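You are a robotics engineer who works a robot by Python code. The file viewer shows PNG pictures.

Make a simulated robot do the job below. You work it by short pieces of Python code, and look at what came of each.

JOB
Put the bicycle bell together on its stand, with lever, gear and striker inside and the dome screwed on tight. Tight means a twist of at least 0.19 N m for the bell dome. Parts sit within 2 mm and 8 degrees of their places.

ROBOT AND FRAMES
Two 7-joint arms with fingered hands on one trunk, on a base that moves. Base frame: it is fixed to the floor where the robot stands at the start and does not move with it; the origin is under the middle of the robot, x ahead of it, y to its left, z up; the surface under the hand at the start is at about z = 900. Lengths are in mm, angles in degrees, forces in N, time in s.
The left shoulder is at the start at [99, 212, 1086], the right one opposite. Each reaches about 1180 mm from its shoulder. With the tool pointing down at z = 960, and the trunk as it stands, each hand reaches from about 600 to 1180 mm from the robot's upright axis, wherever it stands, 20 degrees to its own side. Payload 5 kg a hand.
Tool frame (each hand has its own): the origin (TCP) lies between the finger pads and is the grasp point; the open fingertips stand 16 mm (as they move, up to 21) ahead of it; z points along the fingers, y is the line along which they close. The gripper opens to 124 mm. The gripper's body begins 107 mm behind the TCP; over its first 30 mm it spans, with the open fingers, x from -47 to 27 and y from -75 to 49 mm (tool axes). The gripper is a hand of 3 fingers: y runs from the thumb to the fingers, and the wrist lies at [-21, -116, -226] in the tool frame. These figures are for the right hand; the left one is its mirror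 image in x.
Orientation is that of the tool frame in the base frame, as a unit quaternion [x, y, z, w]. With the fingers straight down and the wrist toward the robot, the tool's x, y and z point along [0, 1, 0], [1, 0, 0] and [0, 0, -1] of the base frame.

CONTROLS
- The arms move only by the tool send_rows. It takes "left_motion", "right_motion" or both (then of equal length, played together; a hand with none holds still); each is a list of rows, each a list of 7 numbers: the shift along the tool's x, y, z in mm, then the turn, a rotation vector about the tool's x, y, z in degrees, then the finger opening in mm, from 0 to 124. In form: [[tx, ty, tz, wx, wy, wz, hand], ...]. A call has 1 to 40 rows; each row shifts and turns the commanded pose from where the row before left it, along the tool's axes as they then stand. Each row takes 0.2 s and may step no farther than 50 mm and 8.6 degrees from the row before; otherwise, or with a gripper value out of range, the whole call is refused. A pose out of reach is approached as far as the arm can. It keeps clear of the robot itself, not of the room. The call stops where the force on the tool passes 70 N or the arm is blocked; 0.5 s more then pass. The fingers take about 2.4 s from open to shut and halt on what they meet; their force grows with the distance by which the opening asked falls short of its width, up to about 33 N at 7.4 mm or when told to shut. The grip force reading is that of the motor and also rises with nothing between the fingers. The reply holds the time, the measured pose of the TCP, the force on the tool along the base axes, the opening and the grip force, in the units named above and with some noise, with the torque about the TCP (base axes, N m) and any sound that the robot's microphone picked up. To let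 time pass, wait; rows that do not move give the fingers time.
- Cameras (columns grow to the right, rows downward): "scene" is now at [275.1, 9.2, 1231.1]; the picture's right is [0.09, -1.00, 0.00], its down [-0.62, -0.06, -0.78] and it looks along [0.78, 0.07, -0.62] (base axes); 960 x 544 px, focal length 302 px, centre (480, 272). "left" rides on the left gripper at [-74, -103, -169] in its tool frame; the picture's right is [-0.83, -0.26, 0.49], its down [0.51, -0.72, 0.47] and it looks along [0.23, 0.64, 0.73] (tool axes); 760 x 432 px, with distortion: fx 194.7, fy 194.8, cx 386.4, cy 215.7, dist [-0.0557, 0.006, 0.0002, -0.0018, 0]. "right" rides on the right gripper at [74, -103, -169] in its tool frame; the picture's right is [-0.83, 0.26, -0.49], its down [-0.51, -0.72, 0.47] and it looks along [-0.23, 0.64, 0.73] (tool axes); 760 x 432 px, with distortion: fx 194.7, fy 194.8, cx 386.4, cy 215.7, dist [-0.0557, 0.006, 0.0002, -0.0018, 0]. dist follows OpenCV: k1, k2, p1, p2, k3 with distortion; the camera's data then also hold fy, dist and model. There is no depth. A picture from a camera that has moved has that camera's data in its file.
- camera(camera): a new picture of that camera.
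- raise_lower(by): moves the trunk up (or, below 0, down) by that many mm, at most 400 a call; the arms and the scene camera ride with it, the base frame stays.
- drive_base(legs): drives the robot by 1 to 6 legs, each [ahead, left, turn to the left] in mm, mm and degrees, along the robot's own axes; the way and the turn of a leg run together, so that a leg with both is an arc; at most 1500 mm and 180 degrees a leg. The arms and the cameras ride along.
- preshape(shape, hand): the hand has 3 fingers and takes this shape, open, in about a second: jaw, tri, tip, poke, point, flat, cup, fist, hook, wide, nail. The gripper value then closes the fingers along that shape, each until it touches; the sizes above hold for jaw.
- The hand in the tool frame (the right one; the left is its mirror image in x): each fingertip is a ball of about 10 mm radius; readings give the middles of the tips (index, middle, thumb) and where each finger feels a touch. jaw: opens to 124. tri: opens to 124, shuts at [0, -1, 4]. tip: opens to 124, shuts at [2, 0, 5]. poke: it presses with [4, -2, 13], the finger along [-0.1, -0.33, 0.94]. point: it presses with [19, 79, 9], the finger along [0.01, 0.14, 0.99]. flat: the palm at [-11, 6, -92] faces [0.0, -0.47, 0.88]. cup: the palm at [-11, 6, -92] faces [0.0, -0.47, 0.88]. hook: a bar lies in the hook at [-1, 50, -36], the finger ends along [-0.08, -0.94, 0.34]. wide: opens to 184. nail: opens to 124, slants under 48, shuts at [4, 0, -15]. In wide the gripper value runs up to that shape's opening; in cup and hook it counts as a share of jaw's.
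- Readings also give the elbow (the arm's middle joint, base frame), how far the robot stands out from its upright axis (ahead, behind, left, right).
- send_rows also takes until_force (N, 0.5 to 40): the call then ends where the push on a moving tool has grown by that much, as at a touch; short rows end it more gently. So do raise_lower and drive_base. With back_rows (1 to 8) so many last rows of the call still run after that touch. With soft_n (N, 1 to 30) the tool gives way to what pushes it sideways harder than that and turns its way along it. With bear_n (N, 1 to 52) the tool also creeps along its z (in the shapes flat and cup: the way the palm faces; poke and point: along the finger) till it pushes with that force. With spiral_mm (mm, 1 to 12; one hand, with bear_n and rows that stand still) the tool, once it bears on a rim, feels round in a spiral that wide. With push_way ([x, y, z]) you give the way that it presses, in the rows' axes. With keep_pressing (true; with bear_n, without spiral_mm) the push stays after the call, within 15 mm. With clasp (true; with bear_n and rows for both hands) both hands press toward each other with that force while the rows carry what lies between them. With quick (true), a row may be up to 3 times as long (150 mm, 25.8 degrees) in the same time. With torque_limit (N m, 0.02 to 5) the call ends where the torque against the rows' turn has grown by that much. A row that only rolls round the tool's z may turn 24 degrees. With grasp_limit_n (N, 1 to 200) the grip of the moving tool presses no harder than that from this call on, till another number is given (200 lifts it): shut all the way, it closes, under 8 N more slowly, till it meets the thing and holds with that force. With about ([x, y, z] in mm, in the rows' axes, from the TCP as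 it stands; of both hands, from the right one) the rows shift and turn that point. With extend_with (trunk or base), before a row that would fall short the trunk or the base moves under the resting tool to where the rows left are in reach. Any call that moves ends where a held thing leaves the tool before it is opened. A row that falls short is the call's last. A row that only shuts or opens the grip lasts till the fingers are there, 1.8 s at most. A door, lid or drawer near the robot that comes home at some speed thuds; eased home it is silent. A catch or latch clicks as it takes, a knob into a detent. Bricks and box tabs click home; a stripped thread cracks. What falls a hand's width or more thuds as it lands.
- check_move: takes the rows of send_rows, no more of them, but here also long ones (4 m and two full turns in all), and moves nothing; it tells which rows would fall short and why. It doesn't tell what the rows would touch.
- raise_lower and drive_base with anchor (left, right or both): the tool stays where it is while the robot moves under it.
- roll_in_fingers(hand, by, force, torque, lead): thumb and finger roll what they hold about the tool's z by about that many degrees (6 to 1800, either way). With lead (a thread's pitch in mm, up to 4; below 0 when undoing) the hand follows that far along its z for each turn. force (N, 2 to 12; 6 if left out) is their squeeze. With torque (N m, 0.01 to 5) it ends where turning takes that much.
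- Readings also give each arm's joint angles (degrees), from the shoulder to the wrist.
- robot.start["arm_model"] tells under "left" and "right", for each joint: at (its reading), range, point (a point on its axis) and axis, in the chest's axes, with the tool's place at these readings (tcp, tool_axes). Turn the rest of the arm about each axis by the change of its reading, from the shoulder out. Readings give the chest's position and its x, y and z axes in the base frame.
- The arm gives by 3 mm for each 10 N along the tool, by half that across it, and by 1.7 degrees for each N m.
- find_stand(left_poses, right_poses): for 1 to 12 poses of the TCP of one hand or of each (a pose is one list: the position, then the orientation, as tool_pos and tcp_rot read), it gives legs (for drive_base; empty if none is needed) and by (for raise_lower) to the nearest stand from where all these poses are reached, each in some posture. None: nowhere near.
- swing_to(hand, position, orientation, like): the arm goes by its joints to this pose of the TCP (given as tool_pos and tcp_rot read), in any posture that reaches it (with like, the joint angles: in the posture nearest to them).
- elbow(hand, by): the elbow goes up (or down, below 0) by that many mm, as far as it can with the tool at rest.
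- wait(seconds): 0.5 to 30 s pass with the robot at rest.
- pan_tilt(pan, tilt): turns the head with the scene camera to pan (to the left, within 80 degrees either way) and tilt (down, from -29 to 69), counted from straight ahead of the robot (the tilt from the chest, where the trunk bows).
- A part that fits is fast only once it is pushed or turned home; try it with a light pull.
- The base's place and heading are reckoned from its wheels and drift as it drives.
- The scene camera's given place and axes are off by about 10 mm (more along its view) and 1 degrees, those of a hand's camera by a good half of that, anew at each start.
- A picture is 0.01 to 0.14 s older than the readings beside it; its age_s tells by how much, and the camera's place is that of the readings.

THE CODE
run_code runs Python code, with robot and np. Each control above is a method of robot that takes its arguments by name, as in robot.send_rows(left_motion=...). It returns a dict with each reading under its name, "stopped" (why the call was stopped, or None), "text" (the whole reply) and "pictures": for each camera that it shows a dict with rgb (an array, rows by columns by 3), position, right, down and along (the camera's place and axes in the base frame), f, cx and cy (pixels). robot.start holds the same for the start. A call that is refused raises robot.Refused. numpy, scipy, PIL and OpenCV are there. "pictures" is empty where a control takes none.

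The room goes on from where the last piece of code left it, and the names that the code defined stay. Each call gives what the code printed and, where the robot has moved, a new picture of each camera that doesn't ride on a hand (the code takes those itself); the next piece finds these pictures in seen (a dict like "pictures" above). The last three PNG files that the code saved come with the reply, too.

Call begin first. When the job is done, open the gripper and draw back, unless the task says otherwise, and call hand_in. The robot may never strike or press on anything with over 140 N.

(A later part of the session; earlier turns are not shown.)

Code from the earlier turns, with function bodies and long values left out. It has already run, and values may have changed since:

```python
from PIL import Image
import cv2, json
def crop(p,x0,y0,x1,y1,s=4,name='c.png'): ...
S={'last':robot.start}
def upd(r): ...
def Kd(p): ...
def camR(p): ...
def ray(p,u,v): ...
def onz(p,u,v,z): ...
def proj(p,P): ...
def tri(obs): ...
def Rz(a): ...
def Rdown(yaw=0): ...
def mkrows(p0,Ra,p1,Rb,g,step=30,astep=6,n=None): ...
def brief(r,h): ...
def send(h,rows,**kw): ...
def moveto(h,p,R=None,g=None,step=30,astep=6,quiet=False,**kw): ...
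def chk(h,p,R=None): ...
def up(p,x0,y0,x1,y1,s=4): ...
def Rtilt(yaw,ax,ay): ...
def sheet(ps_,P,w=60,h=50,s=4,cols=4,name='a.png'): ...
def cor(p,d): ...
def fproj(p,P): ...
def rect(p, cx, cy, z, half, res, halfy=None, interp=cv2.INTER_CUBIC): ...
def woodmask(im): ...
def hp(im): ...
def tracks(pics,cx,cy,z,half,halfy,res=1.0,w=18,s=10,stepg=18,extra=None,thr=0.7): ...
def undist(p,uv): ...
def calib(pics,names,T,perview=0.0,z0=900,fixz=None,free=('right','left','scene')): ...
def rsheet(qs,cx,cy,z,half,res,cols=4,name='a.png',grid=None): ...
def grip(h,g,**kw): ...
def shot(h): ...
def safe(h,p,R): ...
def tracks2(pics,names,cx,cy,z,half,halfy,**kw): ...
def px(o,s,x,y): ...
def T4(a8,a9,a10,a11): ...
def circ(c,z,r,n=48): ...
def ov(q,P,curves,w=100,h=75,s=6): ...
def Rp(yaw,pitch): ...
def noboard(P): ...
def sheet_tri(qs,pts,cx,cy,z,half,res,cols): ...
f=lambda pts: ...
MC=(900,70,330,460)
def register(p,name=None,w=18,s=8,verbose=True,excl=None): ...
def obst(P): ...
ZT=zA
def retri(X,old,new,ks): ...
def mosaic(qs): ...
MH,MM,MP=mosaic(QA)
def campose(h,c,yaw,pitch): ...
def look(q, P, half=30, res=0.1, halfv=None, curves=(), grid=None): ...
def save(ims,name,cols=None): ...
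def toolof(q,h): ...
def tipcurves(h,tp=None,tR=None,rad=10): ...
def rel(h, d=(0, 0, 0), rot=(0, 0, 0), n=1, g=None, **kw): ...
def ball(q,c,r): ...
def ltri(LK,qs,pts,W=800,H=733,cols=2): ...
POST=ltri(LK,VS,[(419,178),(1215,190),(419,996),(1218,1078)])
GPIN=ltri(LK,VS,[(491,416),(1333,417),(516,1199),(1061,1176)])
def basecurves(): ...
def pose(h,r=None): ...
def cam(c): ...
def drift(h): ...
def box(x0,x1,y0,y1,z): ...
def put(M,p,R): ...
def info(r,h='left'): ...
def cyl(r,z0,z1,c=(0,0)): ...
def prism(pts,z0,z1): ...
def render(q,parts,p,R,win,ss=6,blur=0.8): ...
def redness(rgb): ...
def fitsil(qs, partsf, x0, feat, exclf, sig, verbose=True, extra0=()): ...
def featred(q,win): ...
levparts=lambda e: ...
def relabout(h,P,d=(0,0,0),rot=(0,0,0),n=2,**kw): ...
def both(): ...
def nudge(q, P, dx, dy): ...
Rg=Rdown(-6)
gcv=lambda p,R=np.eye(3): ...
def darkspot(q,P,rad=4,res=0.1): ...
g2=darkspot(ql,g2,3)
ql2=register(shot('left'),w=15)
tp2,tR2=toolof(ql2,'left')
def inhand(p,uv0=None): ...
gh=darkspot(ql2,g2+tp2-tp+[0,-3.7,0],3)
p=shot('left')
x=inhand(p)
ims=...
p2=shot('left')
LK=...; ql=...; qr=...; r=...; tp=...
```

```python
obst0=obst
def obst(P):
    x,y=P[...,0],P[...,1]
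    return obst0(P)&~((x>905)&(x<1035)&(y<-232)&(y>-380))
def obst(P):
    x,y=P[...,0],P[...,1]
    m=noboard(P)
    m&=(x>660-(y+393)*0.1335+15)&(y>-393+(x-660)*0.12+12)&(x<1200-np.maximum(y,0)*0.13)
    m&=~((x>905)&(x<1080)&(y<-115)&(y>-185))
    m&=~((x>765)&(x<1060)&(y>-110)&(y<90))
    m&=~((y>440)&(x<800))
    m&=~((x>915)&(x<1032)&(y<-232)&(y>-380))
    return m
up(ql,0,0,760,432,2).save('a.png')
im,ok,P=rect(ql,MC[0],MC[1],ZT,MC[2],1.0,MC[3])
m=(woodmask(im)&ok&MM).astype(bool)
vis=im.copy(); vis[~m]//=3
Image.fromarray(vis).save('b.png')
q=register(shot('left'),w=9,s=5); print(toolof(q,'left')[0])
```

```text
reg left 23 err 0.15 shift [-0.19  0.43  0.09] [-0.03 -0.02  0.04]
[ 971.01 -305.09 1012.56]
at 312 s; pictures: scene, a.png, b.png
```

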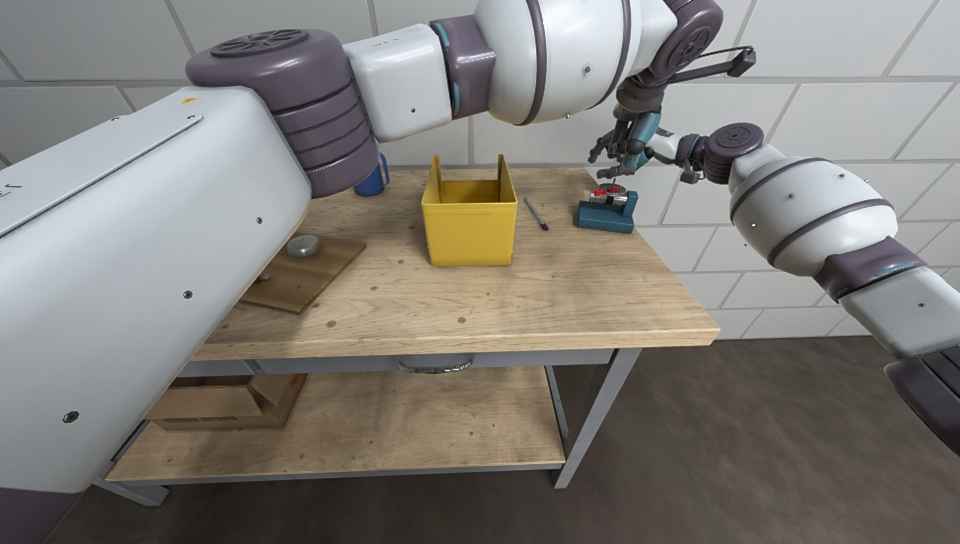

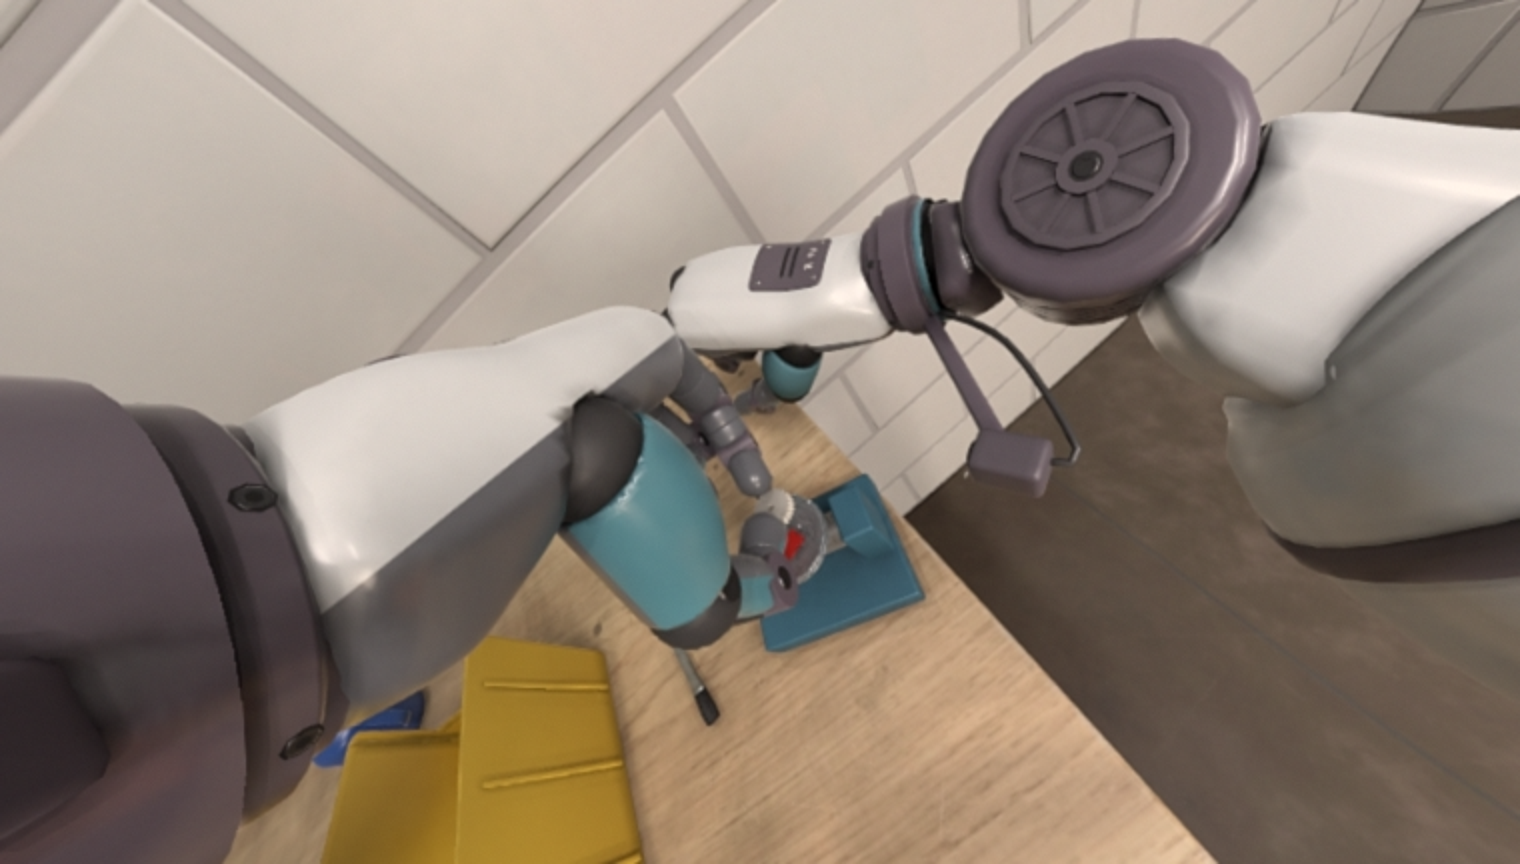

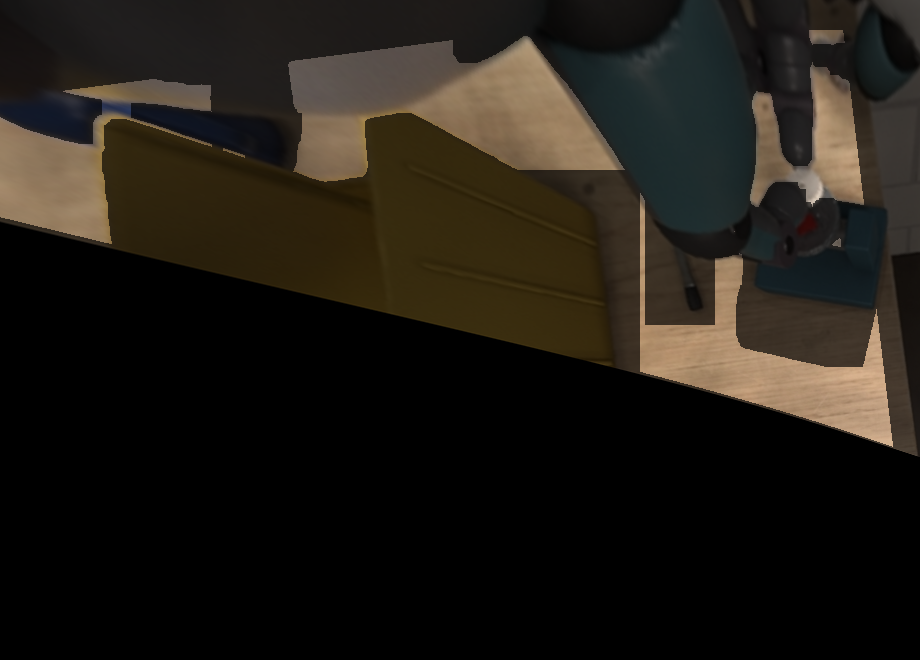

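```python
qr=nudge(qr,GPIN,0.2,0)
obs=[(qr,)+LK[0][1](454.5,268),(ql,)+LK[1][1](448,342)]
Xg,e=tri(obs); print(Xg,e, GPIN-Xg)
gcv=lambda p,R=np.eye(3): put([circ((0,0),8.5,11),circ((0,0),3,11),circ((0,0),8.5,1.4),circ((0,0),0,4.3)],p,R)
save([look(qr,Xg-[0,0,4],20,0.05,15,curves=gcv(Xg-[0,0,8.5])),look(ql,Xg-[0,0,4],20,0.05,15,curves=gcv(Xg-[0,0,8.5]))],'b.png')
d=GPIN-Xg; d[2]=-8
rel('left',d,n=3)
rel('left',(0,0,(GPIN[2]+3.5)-(Xg[2]-8.5-8)),n=6,until_force=1.5)
qr=nudge(register(shot('right'),w=15),GPIN,0.5,0); ql=register(shot('left'),w=9,s=5)
Gt=np.array([GPIN[0],GPIN[1],GPIN[2]+3.5])
LK=[look(qr,Gt,22,0.05,20),look(ql,Gt,22,0.05,20)]
save(LK+[look(qr,Gt,22,0.05,20,curves=gcv(Gt)+basecurves()),look(ql,Gt,22,0.05,20,curves=gcv(Gt)+basecurves())],'a.png',2)
```

```text
[ 967.76 -311.97 1018.41] [array([-0.7 , -0.06]), array([-0.07, -0.22])] [  2.08  -0.15 -34.3 ]
left pos [ 973.99 -306.16 1004.7 ] yaw -6.3 z [-0. -0. -1.] F [-0.5, -0.5, -0.9] T [0.0, -0.03, 0.02] w 7.6 gf 4.0 stop None
left pos [ 973.49 -305.96  989.3 ] yaw -6.3 z [-0. -0. -1.] F [0.4, 0.1, -0.4] T [0.0, -0.01, -0.02] w 7.6 gf 4.6 stop None
reg right 39 err 0.12 shift [ 0.64 -0.17  0.01] [ 0.1  -0.03  0.  ]
reg left 26 err 0.28 shift [0.4  0.7  0.07] [ 0.02 -0.06  0.05]
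at 316 s; pictures: scene, b.png, a.png
```

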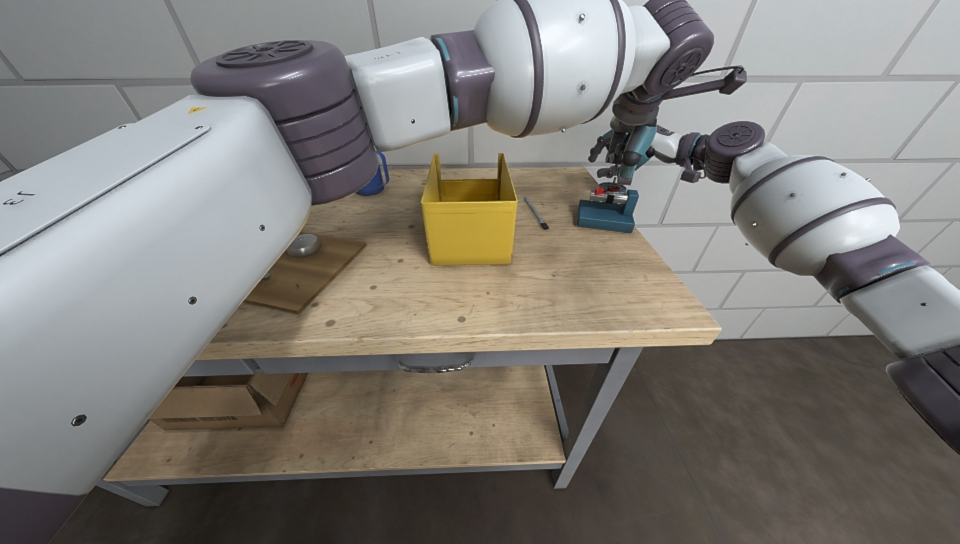

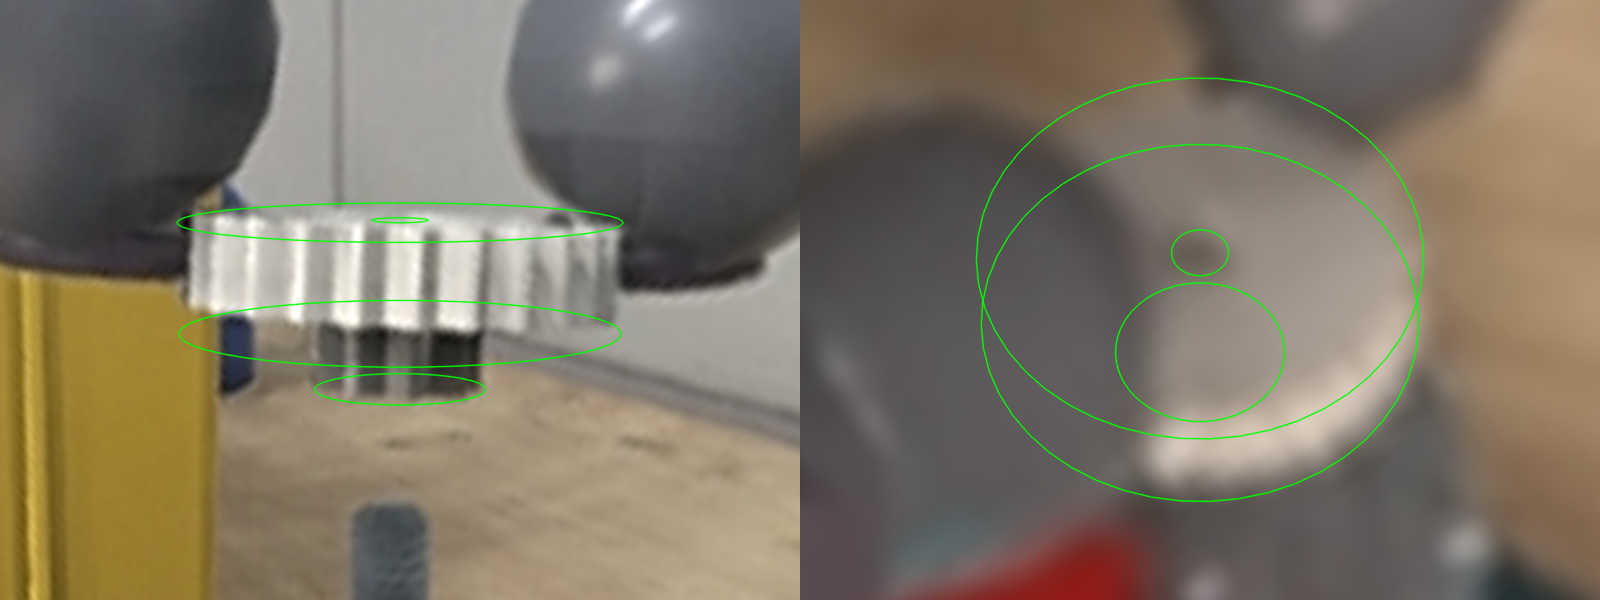

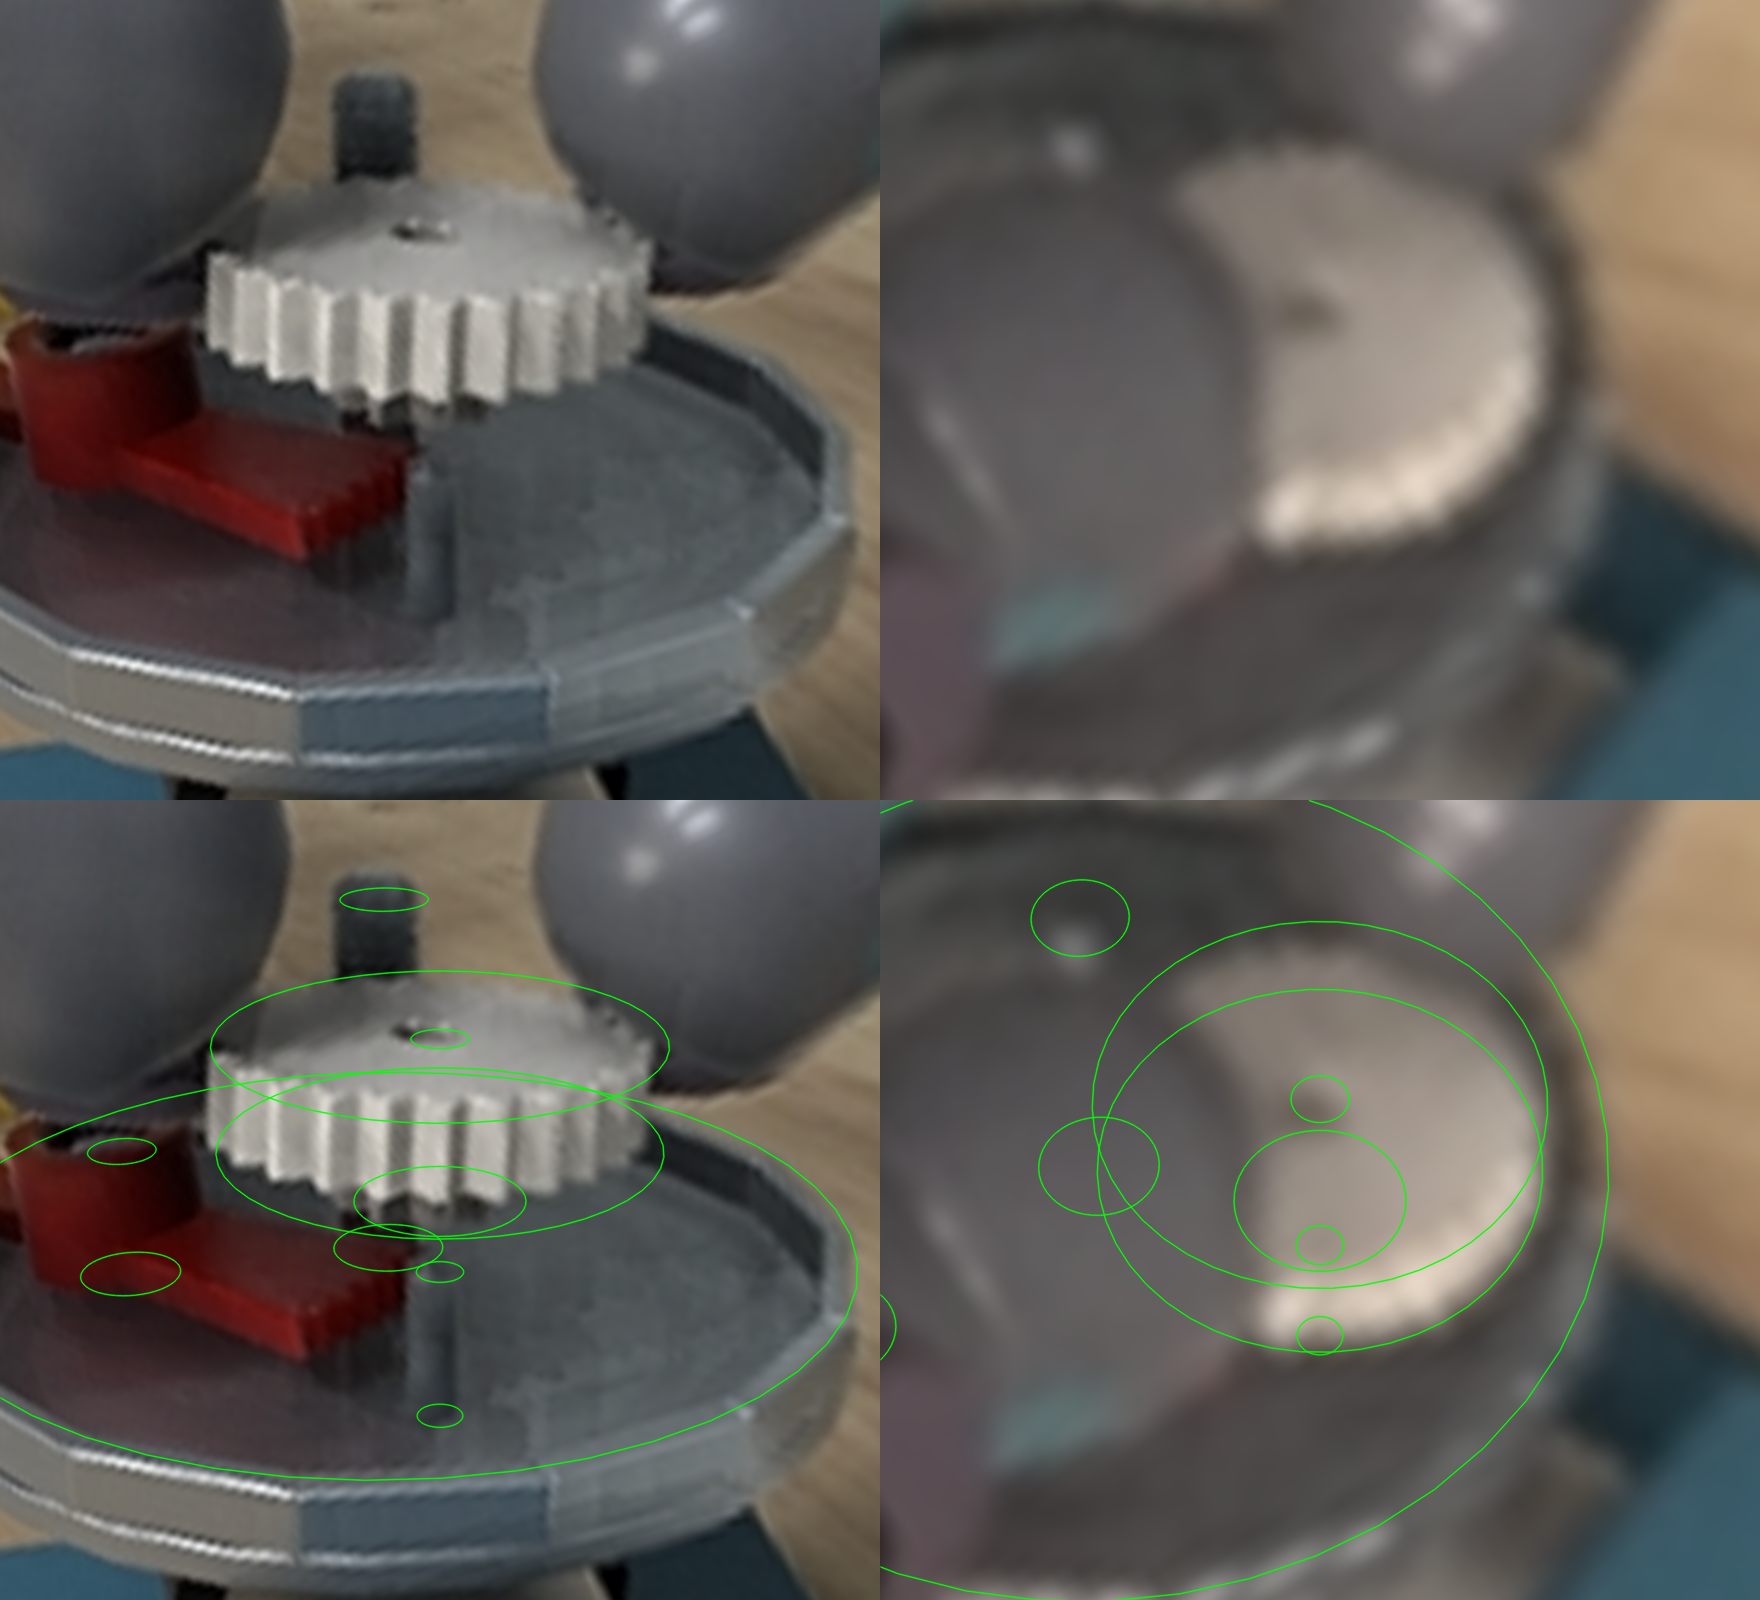

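```python
rv=np.array([0.917,-0.4,0]); dv=np.array([0.4,0.917,0])
relabout('left',Gt+[0,0,8.5],0.4*dv+0.15*rv,4.0*rv,n=3)
qrA=nudge(register(shot('right'),w=12),GPIN,0.1,0); plA=shot('left')
OBS2=campose('right',[878,-358,1004],10,45); print(OBS2[0])
mid=campose('right',[905,-385,1020],28,45)
if safe('right',*mid):
    moveto('right',*mid,step=10,astep=3)
    if safe('right',*OBS2): r=moveto('right',*OBS2,step=10,astep=3); print(r['right_elbow'])
qrB=register(shot('right'),w=12); plB=shot('left'); info(S['last'])
print('left image shift',cv2.phaseCorrelate(hp(plA['rgb'])[230:380,385:480],hp(plB['rgb'])[230:380,385:480]))
save([look(qrA,Gt,22,0.05,20),look(qrB,Gt,22,0.05,20),look(qrA,Gt,22,0.05,20,curves=gcv(Gt)+basecurves()),look(qrB,Gt,22,0.05,20,curves=gcv(Gt)+basecurves())],'a.png',2)
```

```text
left pos [ 974.69 -304.96  989.  ] yaw -6.2 z [ 0.02  0.06 -1.  ] F [0.4, 0.4, -0.7] T [0.01, 0.04, 0.01] w 7.6 gf 3.8 stop None
reg right 49 err 0.12 shift [0.64 0.32 0.01] [ 0.04  0.03 -0.02]
[1080.26 -397.48  957.33]
right pos [1109.2  -359.65  972.7 ] yaw 28.1 z [ 0.62  0.34 -0.71] F [0.1, 0.4, 0.3] T [-0.03, 0.02, 0.02] w 22.1 gf 0.1 stop None
right pos [1080.34 -397.46  956.7 ] yaw 10.3 z [ 0.7   0.12 -0.7 ] F [-0.1, 0.1, -1.0] T [0.03, 0.01, 0.01] w 22.1 gf 0.1 stop None
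[459.1, -652.9, 930.9]
register: too few 0
{'grip_width': 7.6, 'grip_force': 3.9, 'fingertips': [[-6.6, 13.5, -12.9], [11.5, -4.0, -67.1], [-3.3, -19.5, -15.9]], 'touch': [[-6.2, 7.0, -4.9], None, [-7.4, -12.4, -4.3]], 'mean force': [0.07, -0.42, -0.32]}
[]
left image shift ((-0.02378482123615555, 0.003113306521385084), 0.9933975186612871)
at 323 s; pictures: scene, a.png
```

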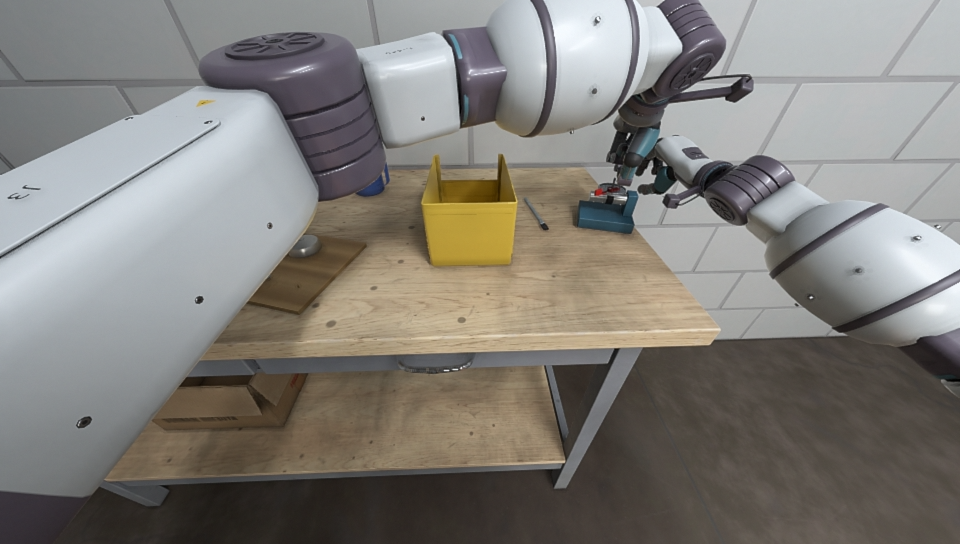

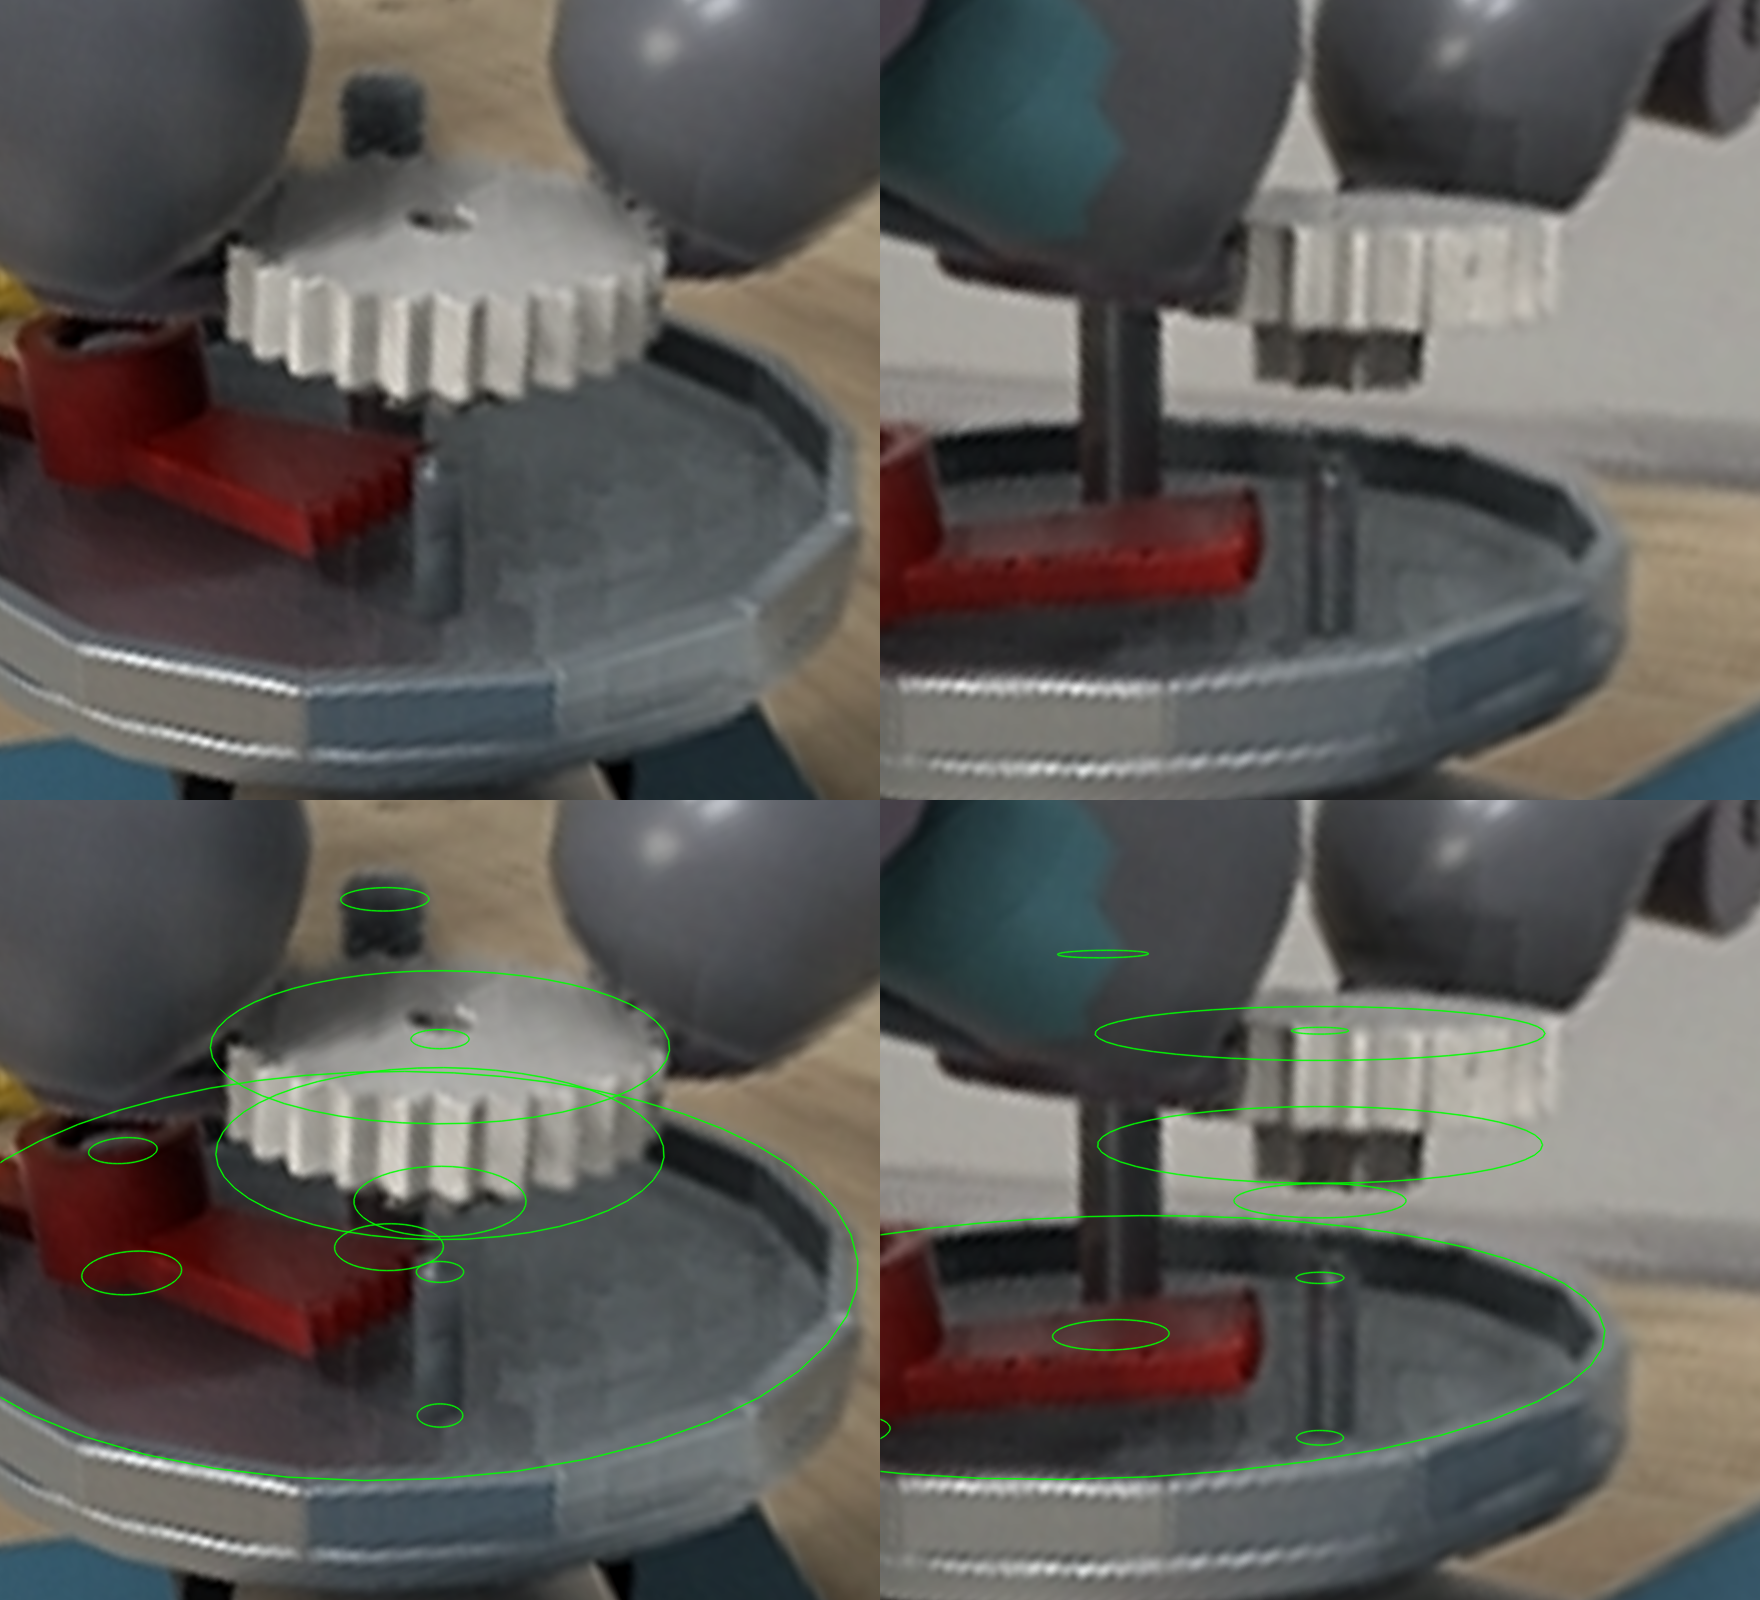

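```python
rel('left',(-0.23,0.22,-3.2),n=4,until_force=1.5)
p=shot('right'); im1=look(dict(qrB,rgb=p['rgb']),Gt-[0,0,3],22,0.05,16)
save([im1],'a.png')
```

```text
left pos [ 973.99 -305.26  986.4 ] yaw -6.4 z [ 0.02  0.06 -1.  ] F [-0.3, 1.0, -0.3] T [0.01, 0.0, -0.01] w 7.6 gf 3.8 stop None
at 324 s; pictures: scene, a.png
```

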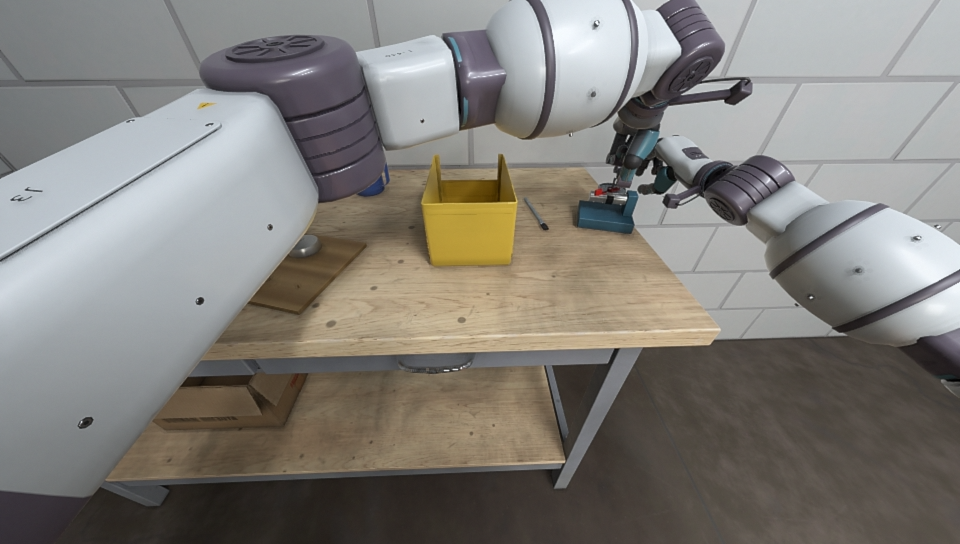

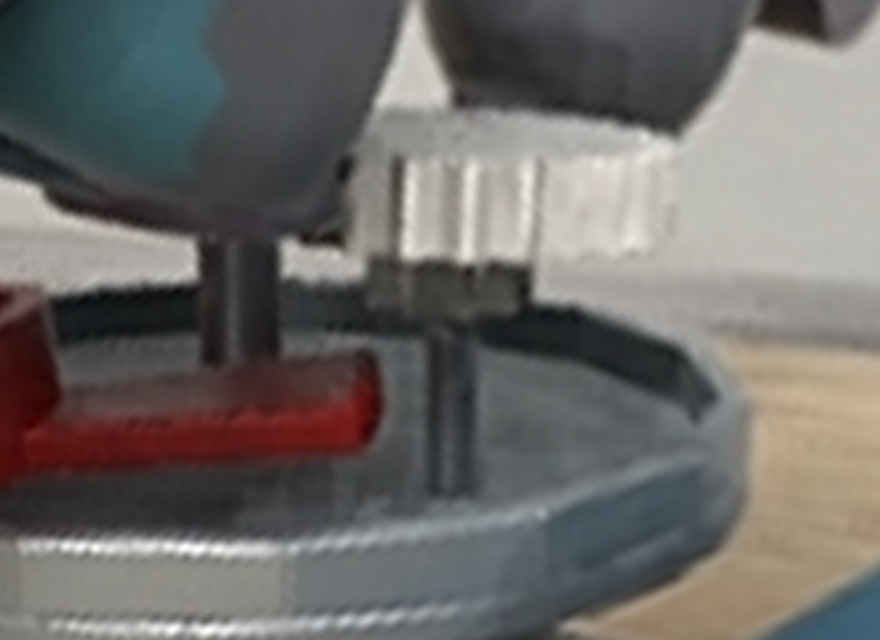

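```python
ims=[]
for dz in (-3,-3):
    r=rel('left',(0,0,dz),n=5,until_force=1.5)
    p=shot('right'); info(S['last']); ims.append(look(dict(qrB,rgb=p['rgb']),Gt-[0,0,6],22,0.05,16))
    if r['stopped']: break
save(ims,'a.png')
```

```text
left pos [ 973.49 -304.96  986.6 ] yaw -6.4 z [ 0.02  0.06 -1.  ] F [0.1, -0.6, 0.3] T [0.01, -0.02, 0.0] w 7.6 gf 4.3 stop stopped in row 5 (left hand): the force on the tool changed by as much as was asked; the commanded pose now lies on the row's line, as far along as the tool got
{'grip_width': 7.6, 'grip_force': 4.1, 'fingertips': [[-6.6, 13.5, -12.9], [11.5, -4.0, -67.1], [-3.3, -19.5, -15.9]], 'touch': [[-6.0, 7.4, -5.7], None, [-7.8, -13.1, -4.8]], 'mean force': [0.56, -0.1, 0.07]}
[]
at 326 s; pictures: scene, a.png
```

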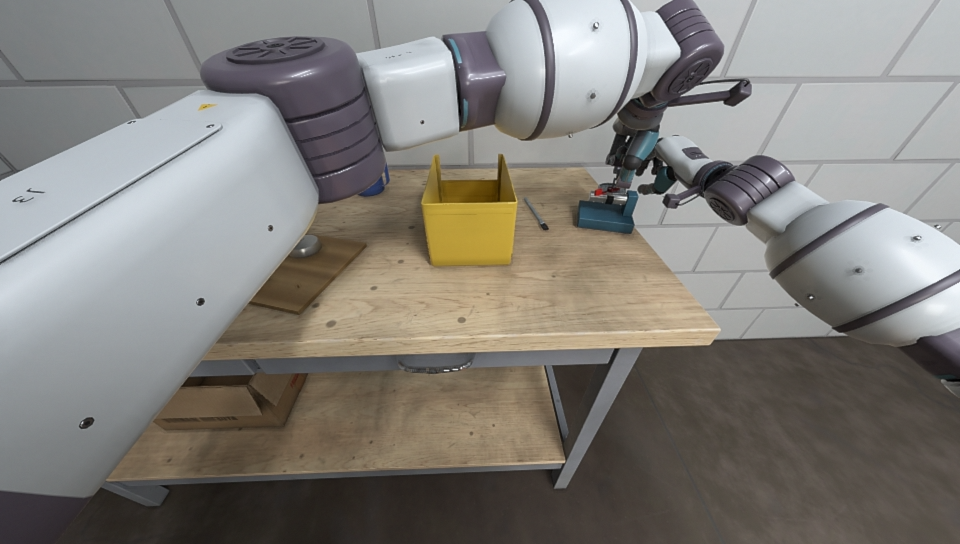

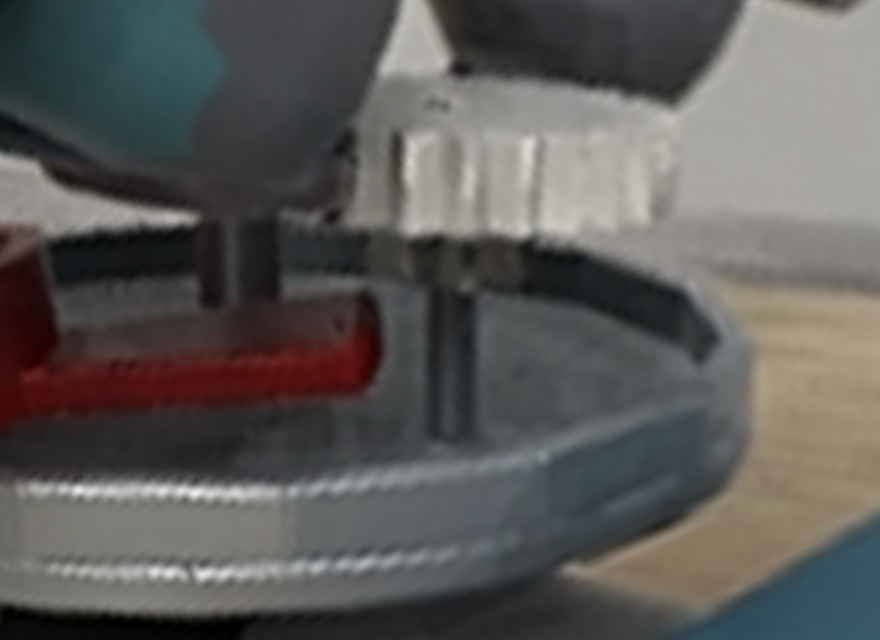

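```python
ims=[]
for dz in (-2.5,-2.5):
    r=rel('left',(0,0,dz),n=5,until_force=2.5)
    p=shot('right'); info(S['last']); ims.append(look(dict(qrB,rgb=p['rgb']),Gt-[0,0,6],22,0.05,16))
    if r['stopped'] or S['last']['left_mean force'][2]>1: break
save(ims,'a.png')
```

```text
left pos [ 974.59 -304.46  985.  ] yaw -6.4 z [ 0.02  0.06 -1.  ] F [0.9, 0.1, -0.4] T [-0.01, 0.0, -0.01] w 7.6 gf 4.3 stop stopped in row 5 (left hand): the force on the tool changed by as much as was asked; the commanded pose now lies on the row's line, as far along as the tool got
{'grip_width': 7.6, 'grip_force': 4.4, 'fingertips': [[-6.6, 13.5, -12.9], [11.5, -4.0, -67.1], [-2.7, -18.6, -15.6]], 'touch': [[-5.7, 7.1, -4.5], None, [-5.8, -12.8, -4.8]], 'mean force': [1.46, 0.19, -0.26]}
[]
at 328 s; pictures: scene, a.png
```

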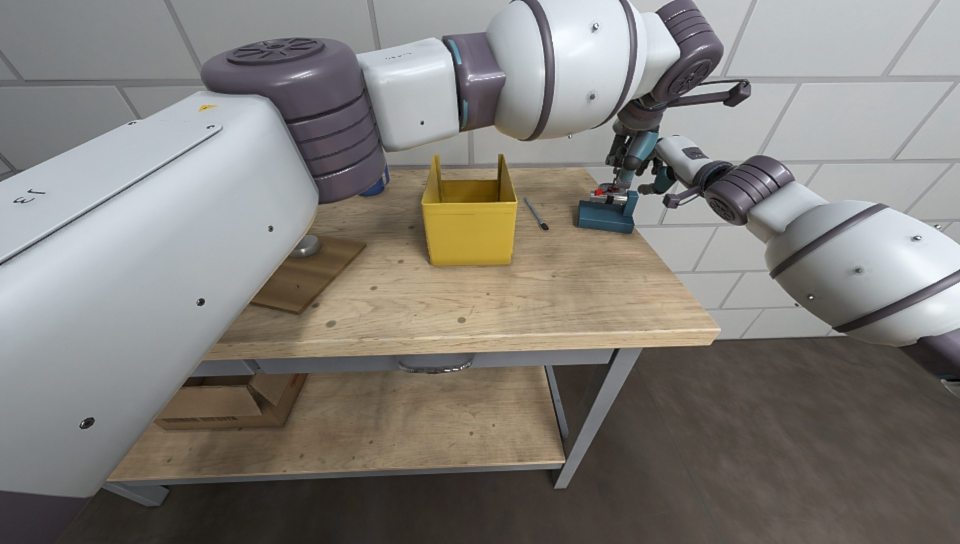

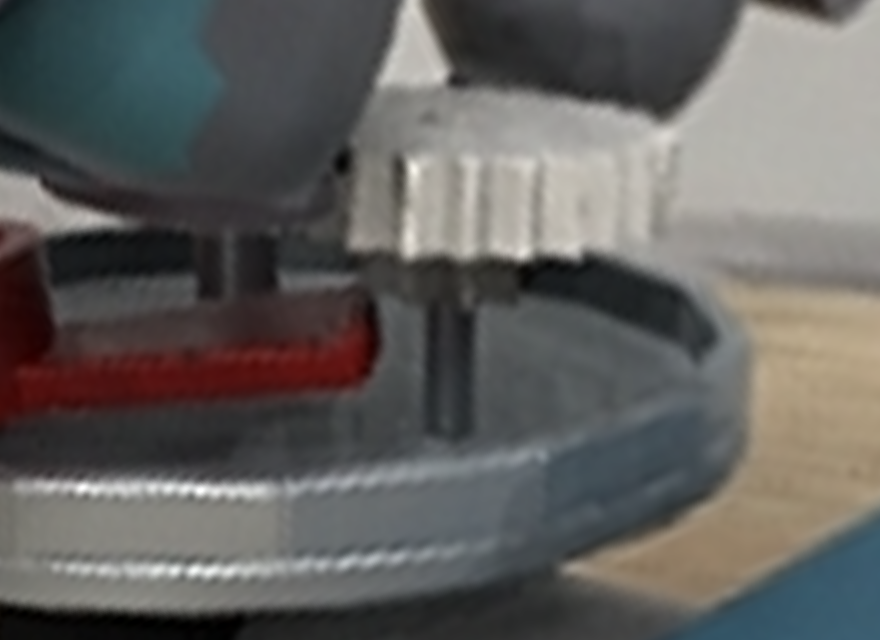

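```python
ims=[]
rel('left',(0.6,0.1,0),n=2); upd(robot.wait(seconds=1)); info(S['last'])
for dz in (-2,-2):
    r=rel('left',(0,0,dz),n=5,until_force=3)
    p=shot('right'); info(S['last']); ims.append(look(dict(qrB,rgb=p['rgb']),Gt-[0,0,6],22,0.05,16))
    if r['stopped'] or np.linalg.norm(S['last']['left_mean force'])>1.3: break
save(ims,'a.png')
```

```text
left pos [ 974.49 -304.46  984.9 ] yaw -6.2 z [ 0.02  0.06 -1.  ] F [0.4, 0.4, -0.6] T [0.0, -0.03, 0.04] w 7.6 gf 4.3 stop None
{'grip_width': 7.6, 'grip_force': 3.9, 'fingertips': [[-6.6, 13.5, -12.9], [11.5, -4.0, -67.1], [-2.7, -18.6, -15.6]], 'touch': [[-6.1, 6.7, -4.9], None, [-5.9, -13.8, -6.3]], 'mean force': [0.94, 0.13, -0.24]}
[]
left pos [ 973.79 -304.96  984.5 ] yaw -6.4 z [ 0.02  0.06 -1.  ] F [-0.1, 0.5, -0.2] T [0.01, -0.03, -0.01] w 7.6 gf 4.3 stop None
{'grip_width': 7.6, 'grip_force': 4.1, 'fingertips': [[-6.6, 13.5, -12.9], [11.5, -4.0, -67.1], [-2.8, -18.5, -15.0]], 'touch': [[-5.6, 6.9, -5.1], None, [-6.0, -13.1, -4.6]], 'mean force': [0.5, -0.07, 0.19]}
[]
left pos [ 973.18 -303.86  981.6 ] yaw -6.4 z [ 0.02  0.06 -1.  ] F [-0.5, 0.1, 0.3] T [-0.02, 0.04, 0.0] w 7.6 gf 4.1 stop None
{'grip_width': 7.6, 'grip_force': 3.6, 'fingertips': [[-6.6, 13.5, -12.9], [11.5, -4.0, -67.1], [-2.8, -18.5, -15.0]], 'touch': [[-6.5, 7.0, -5.7], None, [-5.9, -13.2, -4.8]], 'mean force': [0.25, -0.17, 0.01]}
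[]
at 333 s; pictures: scene, a.png
```

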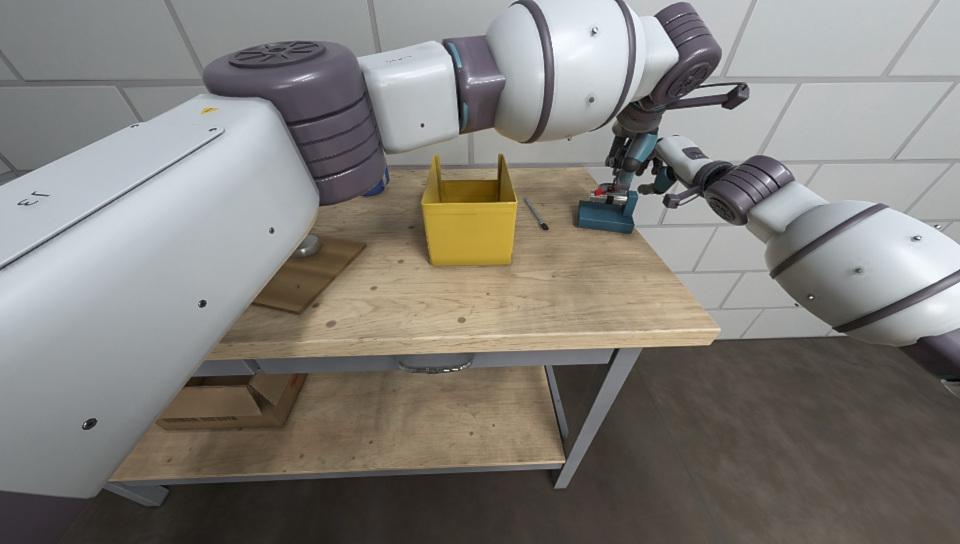

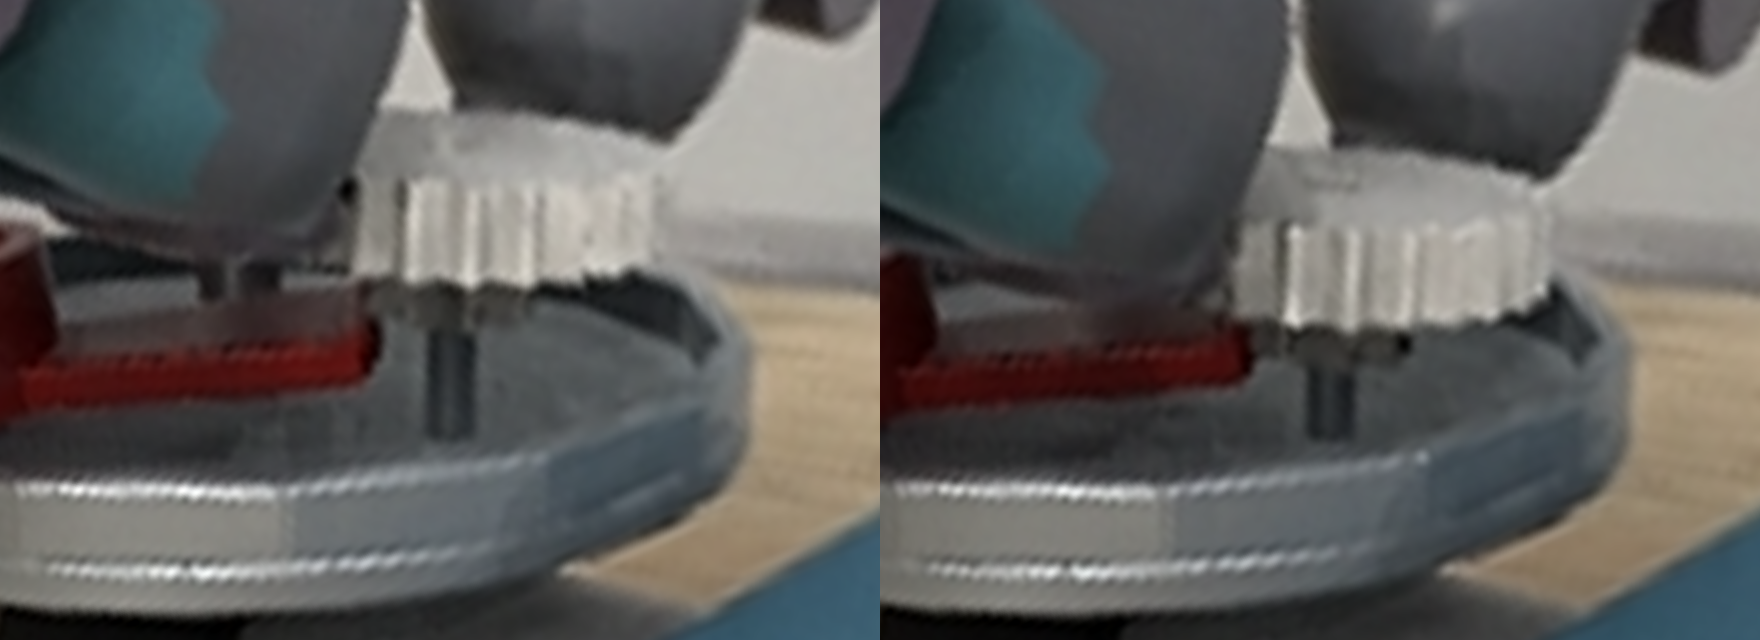

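```python
ims=[]
for dz in (-2,-1.5,-1):
    r=rel('left',(0,0,dz),n=4,until_force=3)
    p=shot('right'); info(S['last']); ims.append(look(dict(qrB,rgb=p['rgb']),Gt-[0,0,8],26,0.06,16))
    if r['stopped'] or np.linalg.norm(S['last']['left_mean force'])>1.3: break
save(ims,'a.png',2)
```

```text
left pos [ 974.99 -304.66  979.8 ] yaw -6.4 z [ 0.02  0.06 -1.  ] F [-0.9, 0.4, 0.5] T [-0.03, 0.01, -0.02] w 7.6 gf 3.4 stop None
{'grip_width': 7.6, 'grip_force': 4.0, 'fingertips': [[-6.6, 13.5, -12.9], [11.5, -4.0, -67.1], [-2.8, -18.5, -15.0]], 'touch': [[-5.6, 7.6, -4.8], None, [-6.0, -12.6, -5.2]], 'mean force': [-0.02, -0.32, 0.37]}
[]
left pos [ 973.69 -304.76  977.4 ] yaw -6.4 z [ 0.02  0.06 -1.  ] F [-0.3, 0.1, -0.4] T [0.05, -0.01, -0.01] w 7.6 gf 4.3 stop None
{'grip_width': 7.6, 'grip_force': 4.1, 'fingertips': [[-6.6, 13.5, -12.9], [11.5, -4.0, -67.1], [-2.8, -18.5, -15.0]], 'touch': [[-5.6, 6.7, -5.1], None, [-5.9, -12.6, -4.6]], 'mean force': [-0.45, 0.42, -0.48]}
[]
left pos [ 973.69 -304.66  977.1 ] yaw -6.4 z [ 0.02  0.06 -1.  ] F [0.6, 0.4, 2.1] T [0.0, 0.02, 0.03] w 7.6 gf 4.3 stop None
{'grip_width': 7.6, 'grip_force': 4.1, 'fingertips': [[-6.6, 13.5, -12.9], [11.5, -4.0, -67.1], [-2.7, -19.6, -15.7]], 'touch': [[-5.9, 6.6, -5.2], None, [-6.5, -14.1, -5.0]], 'mean force': [0.13, 0.09, 1.43]}
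[]
at 338 s; pictures: scene, a.png
```

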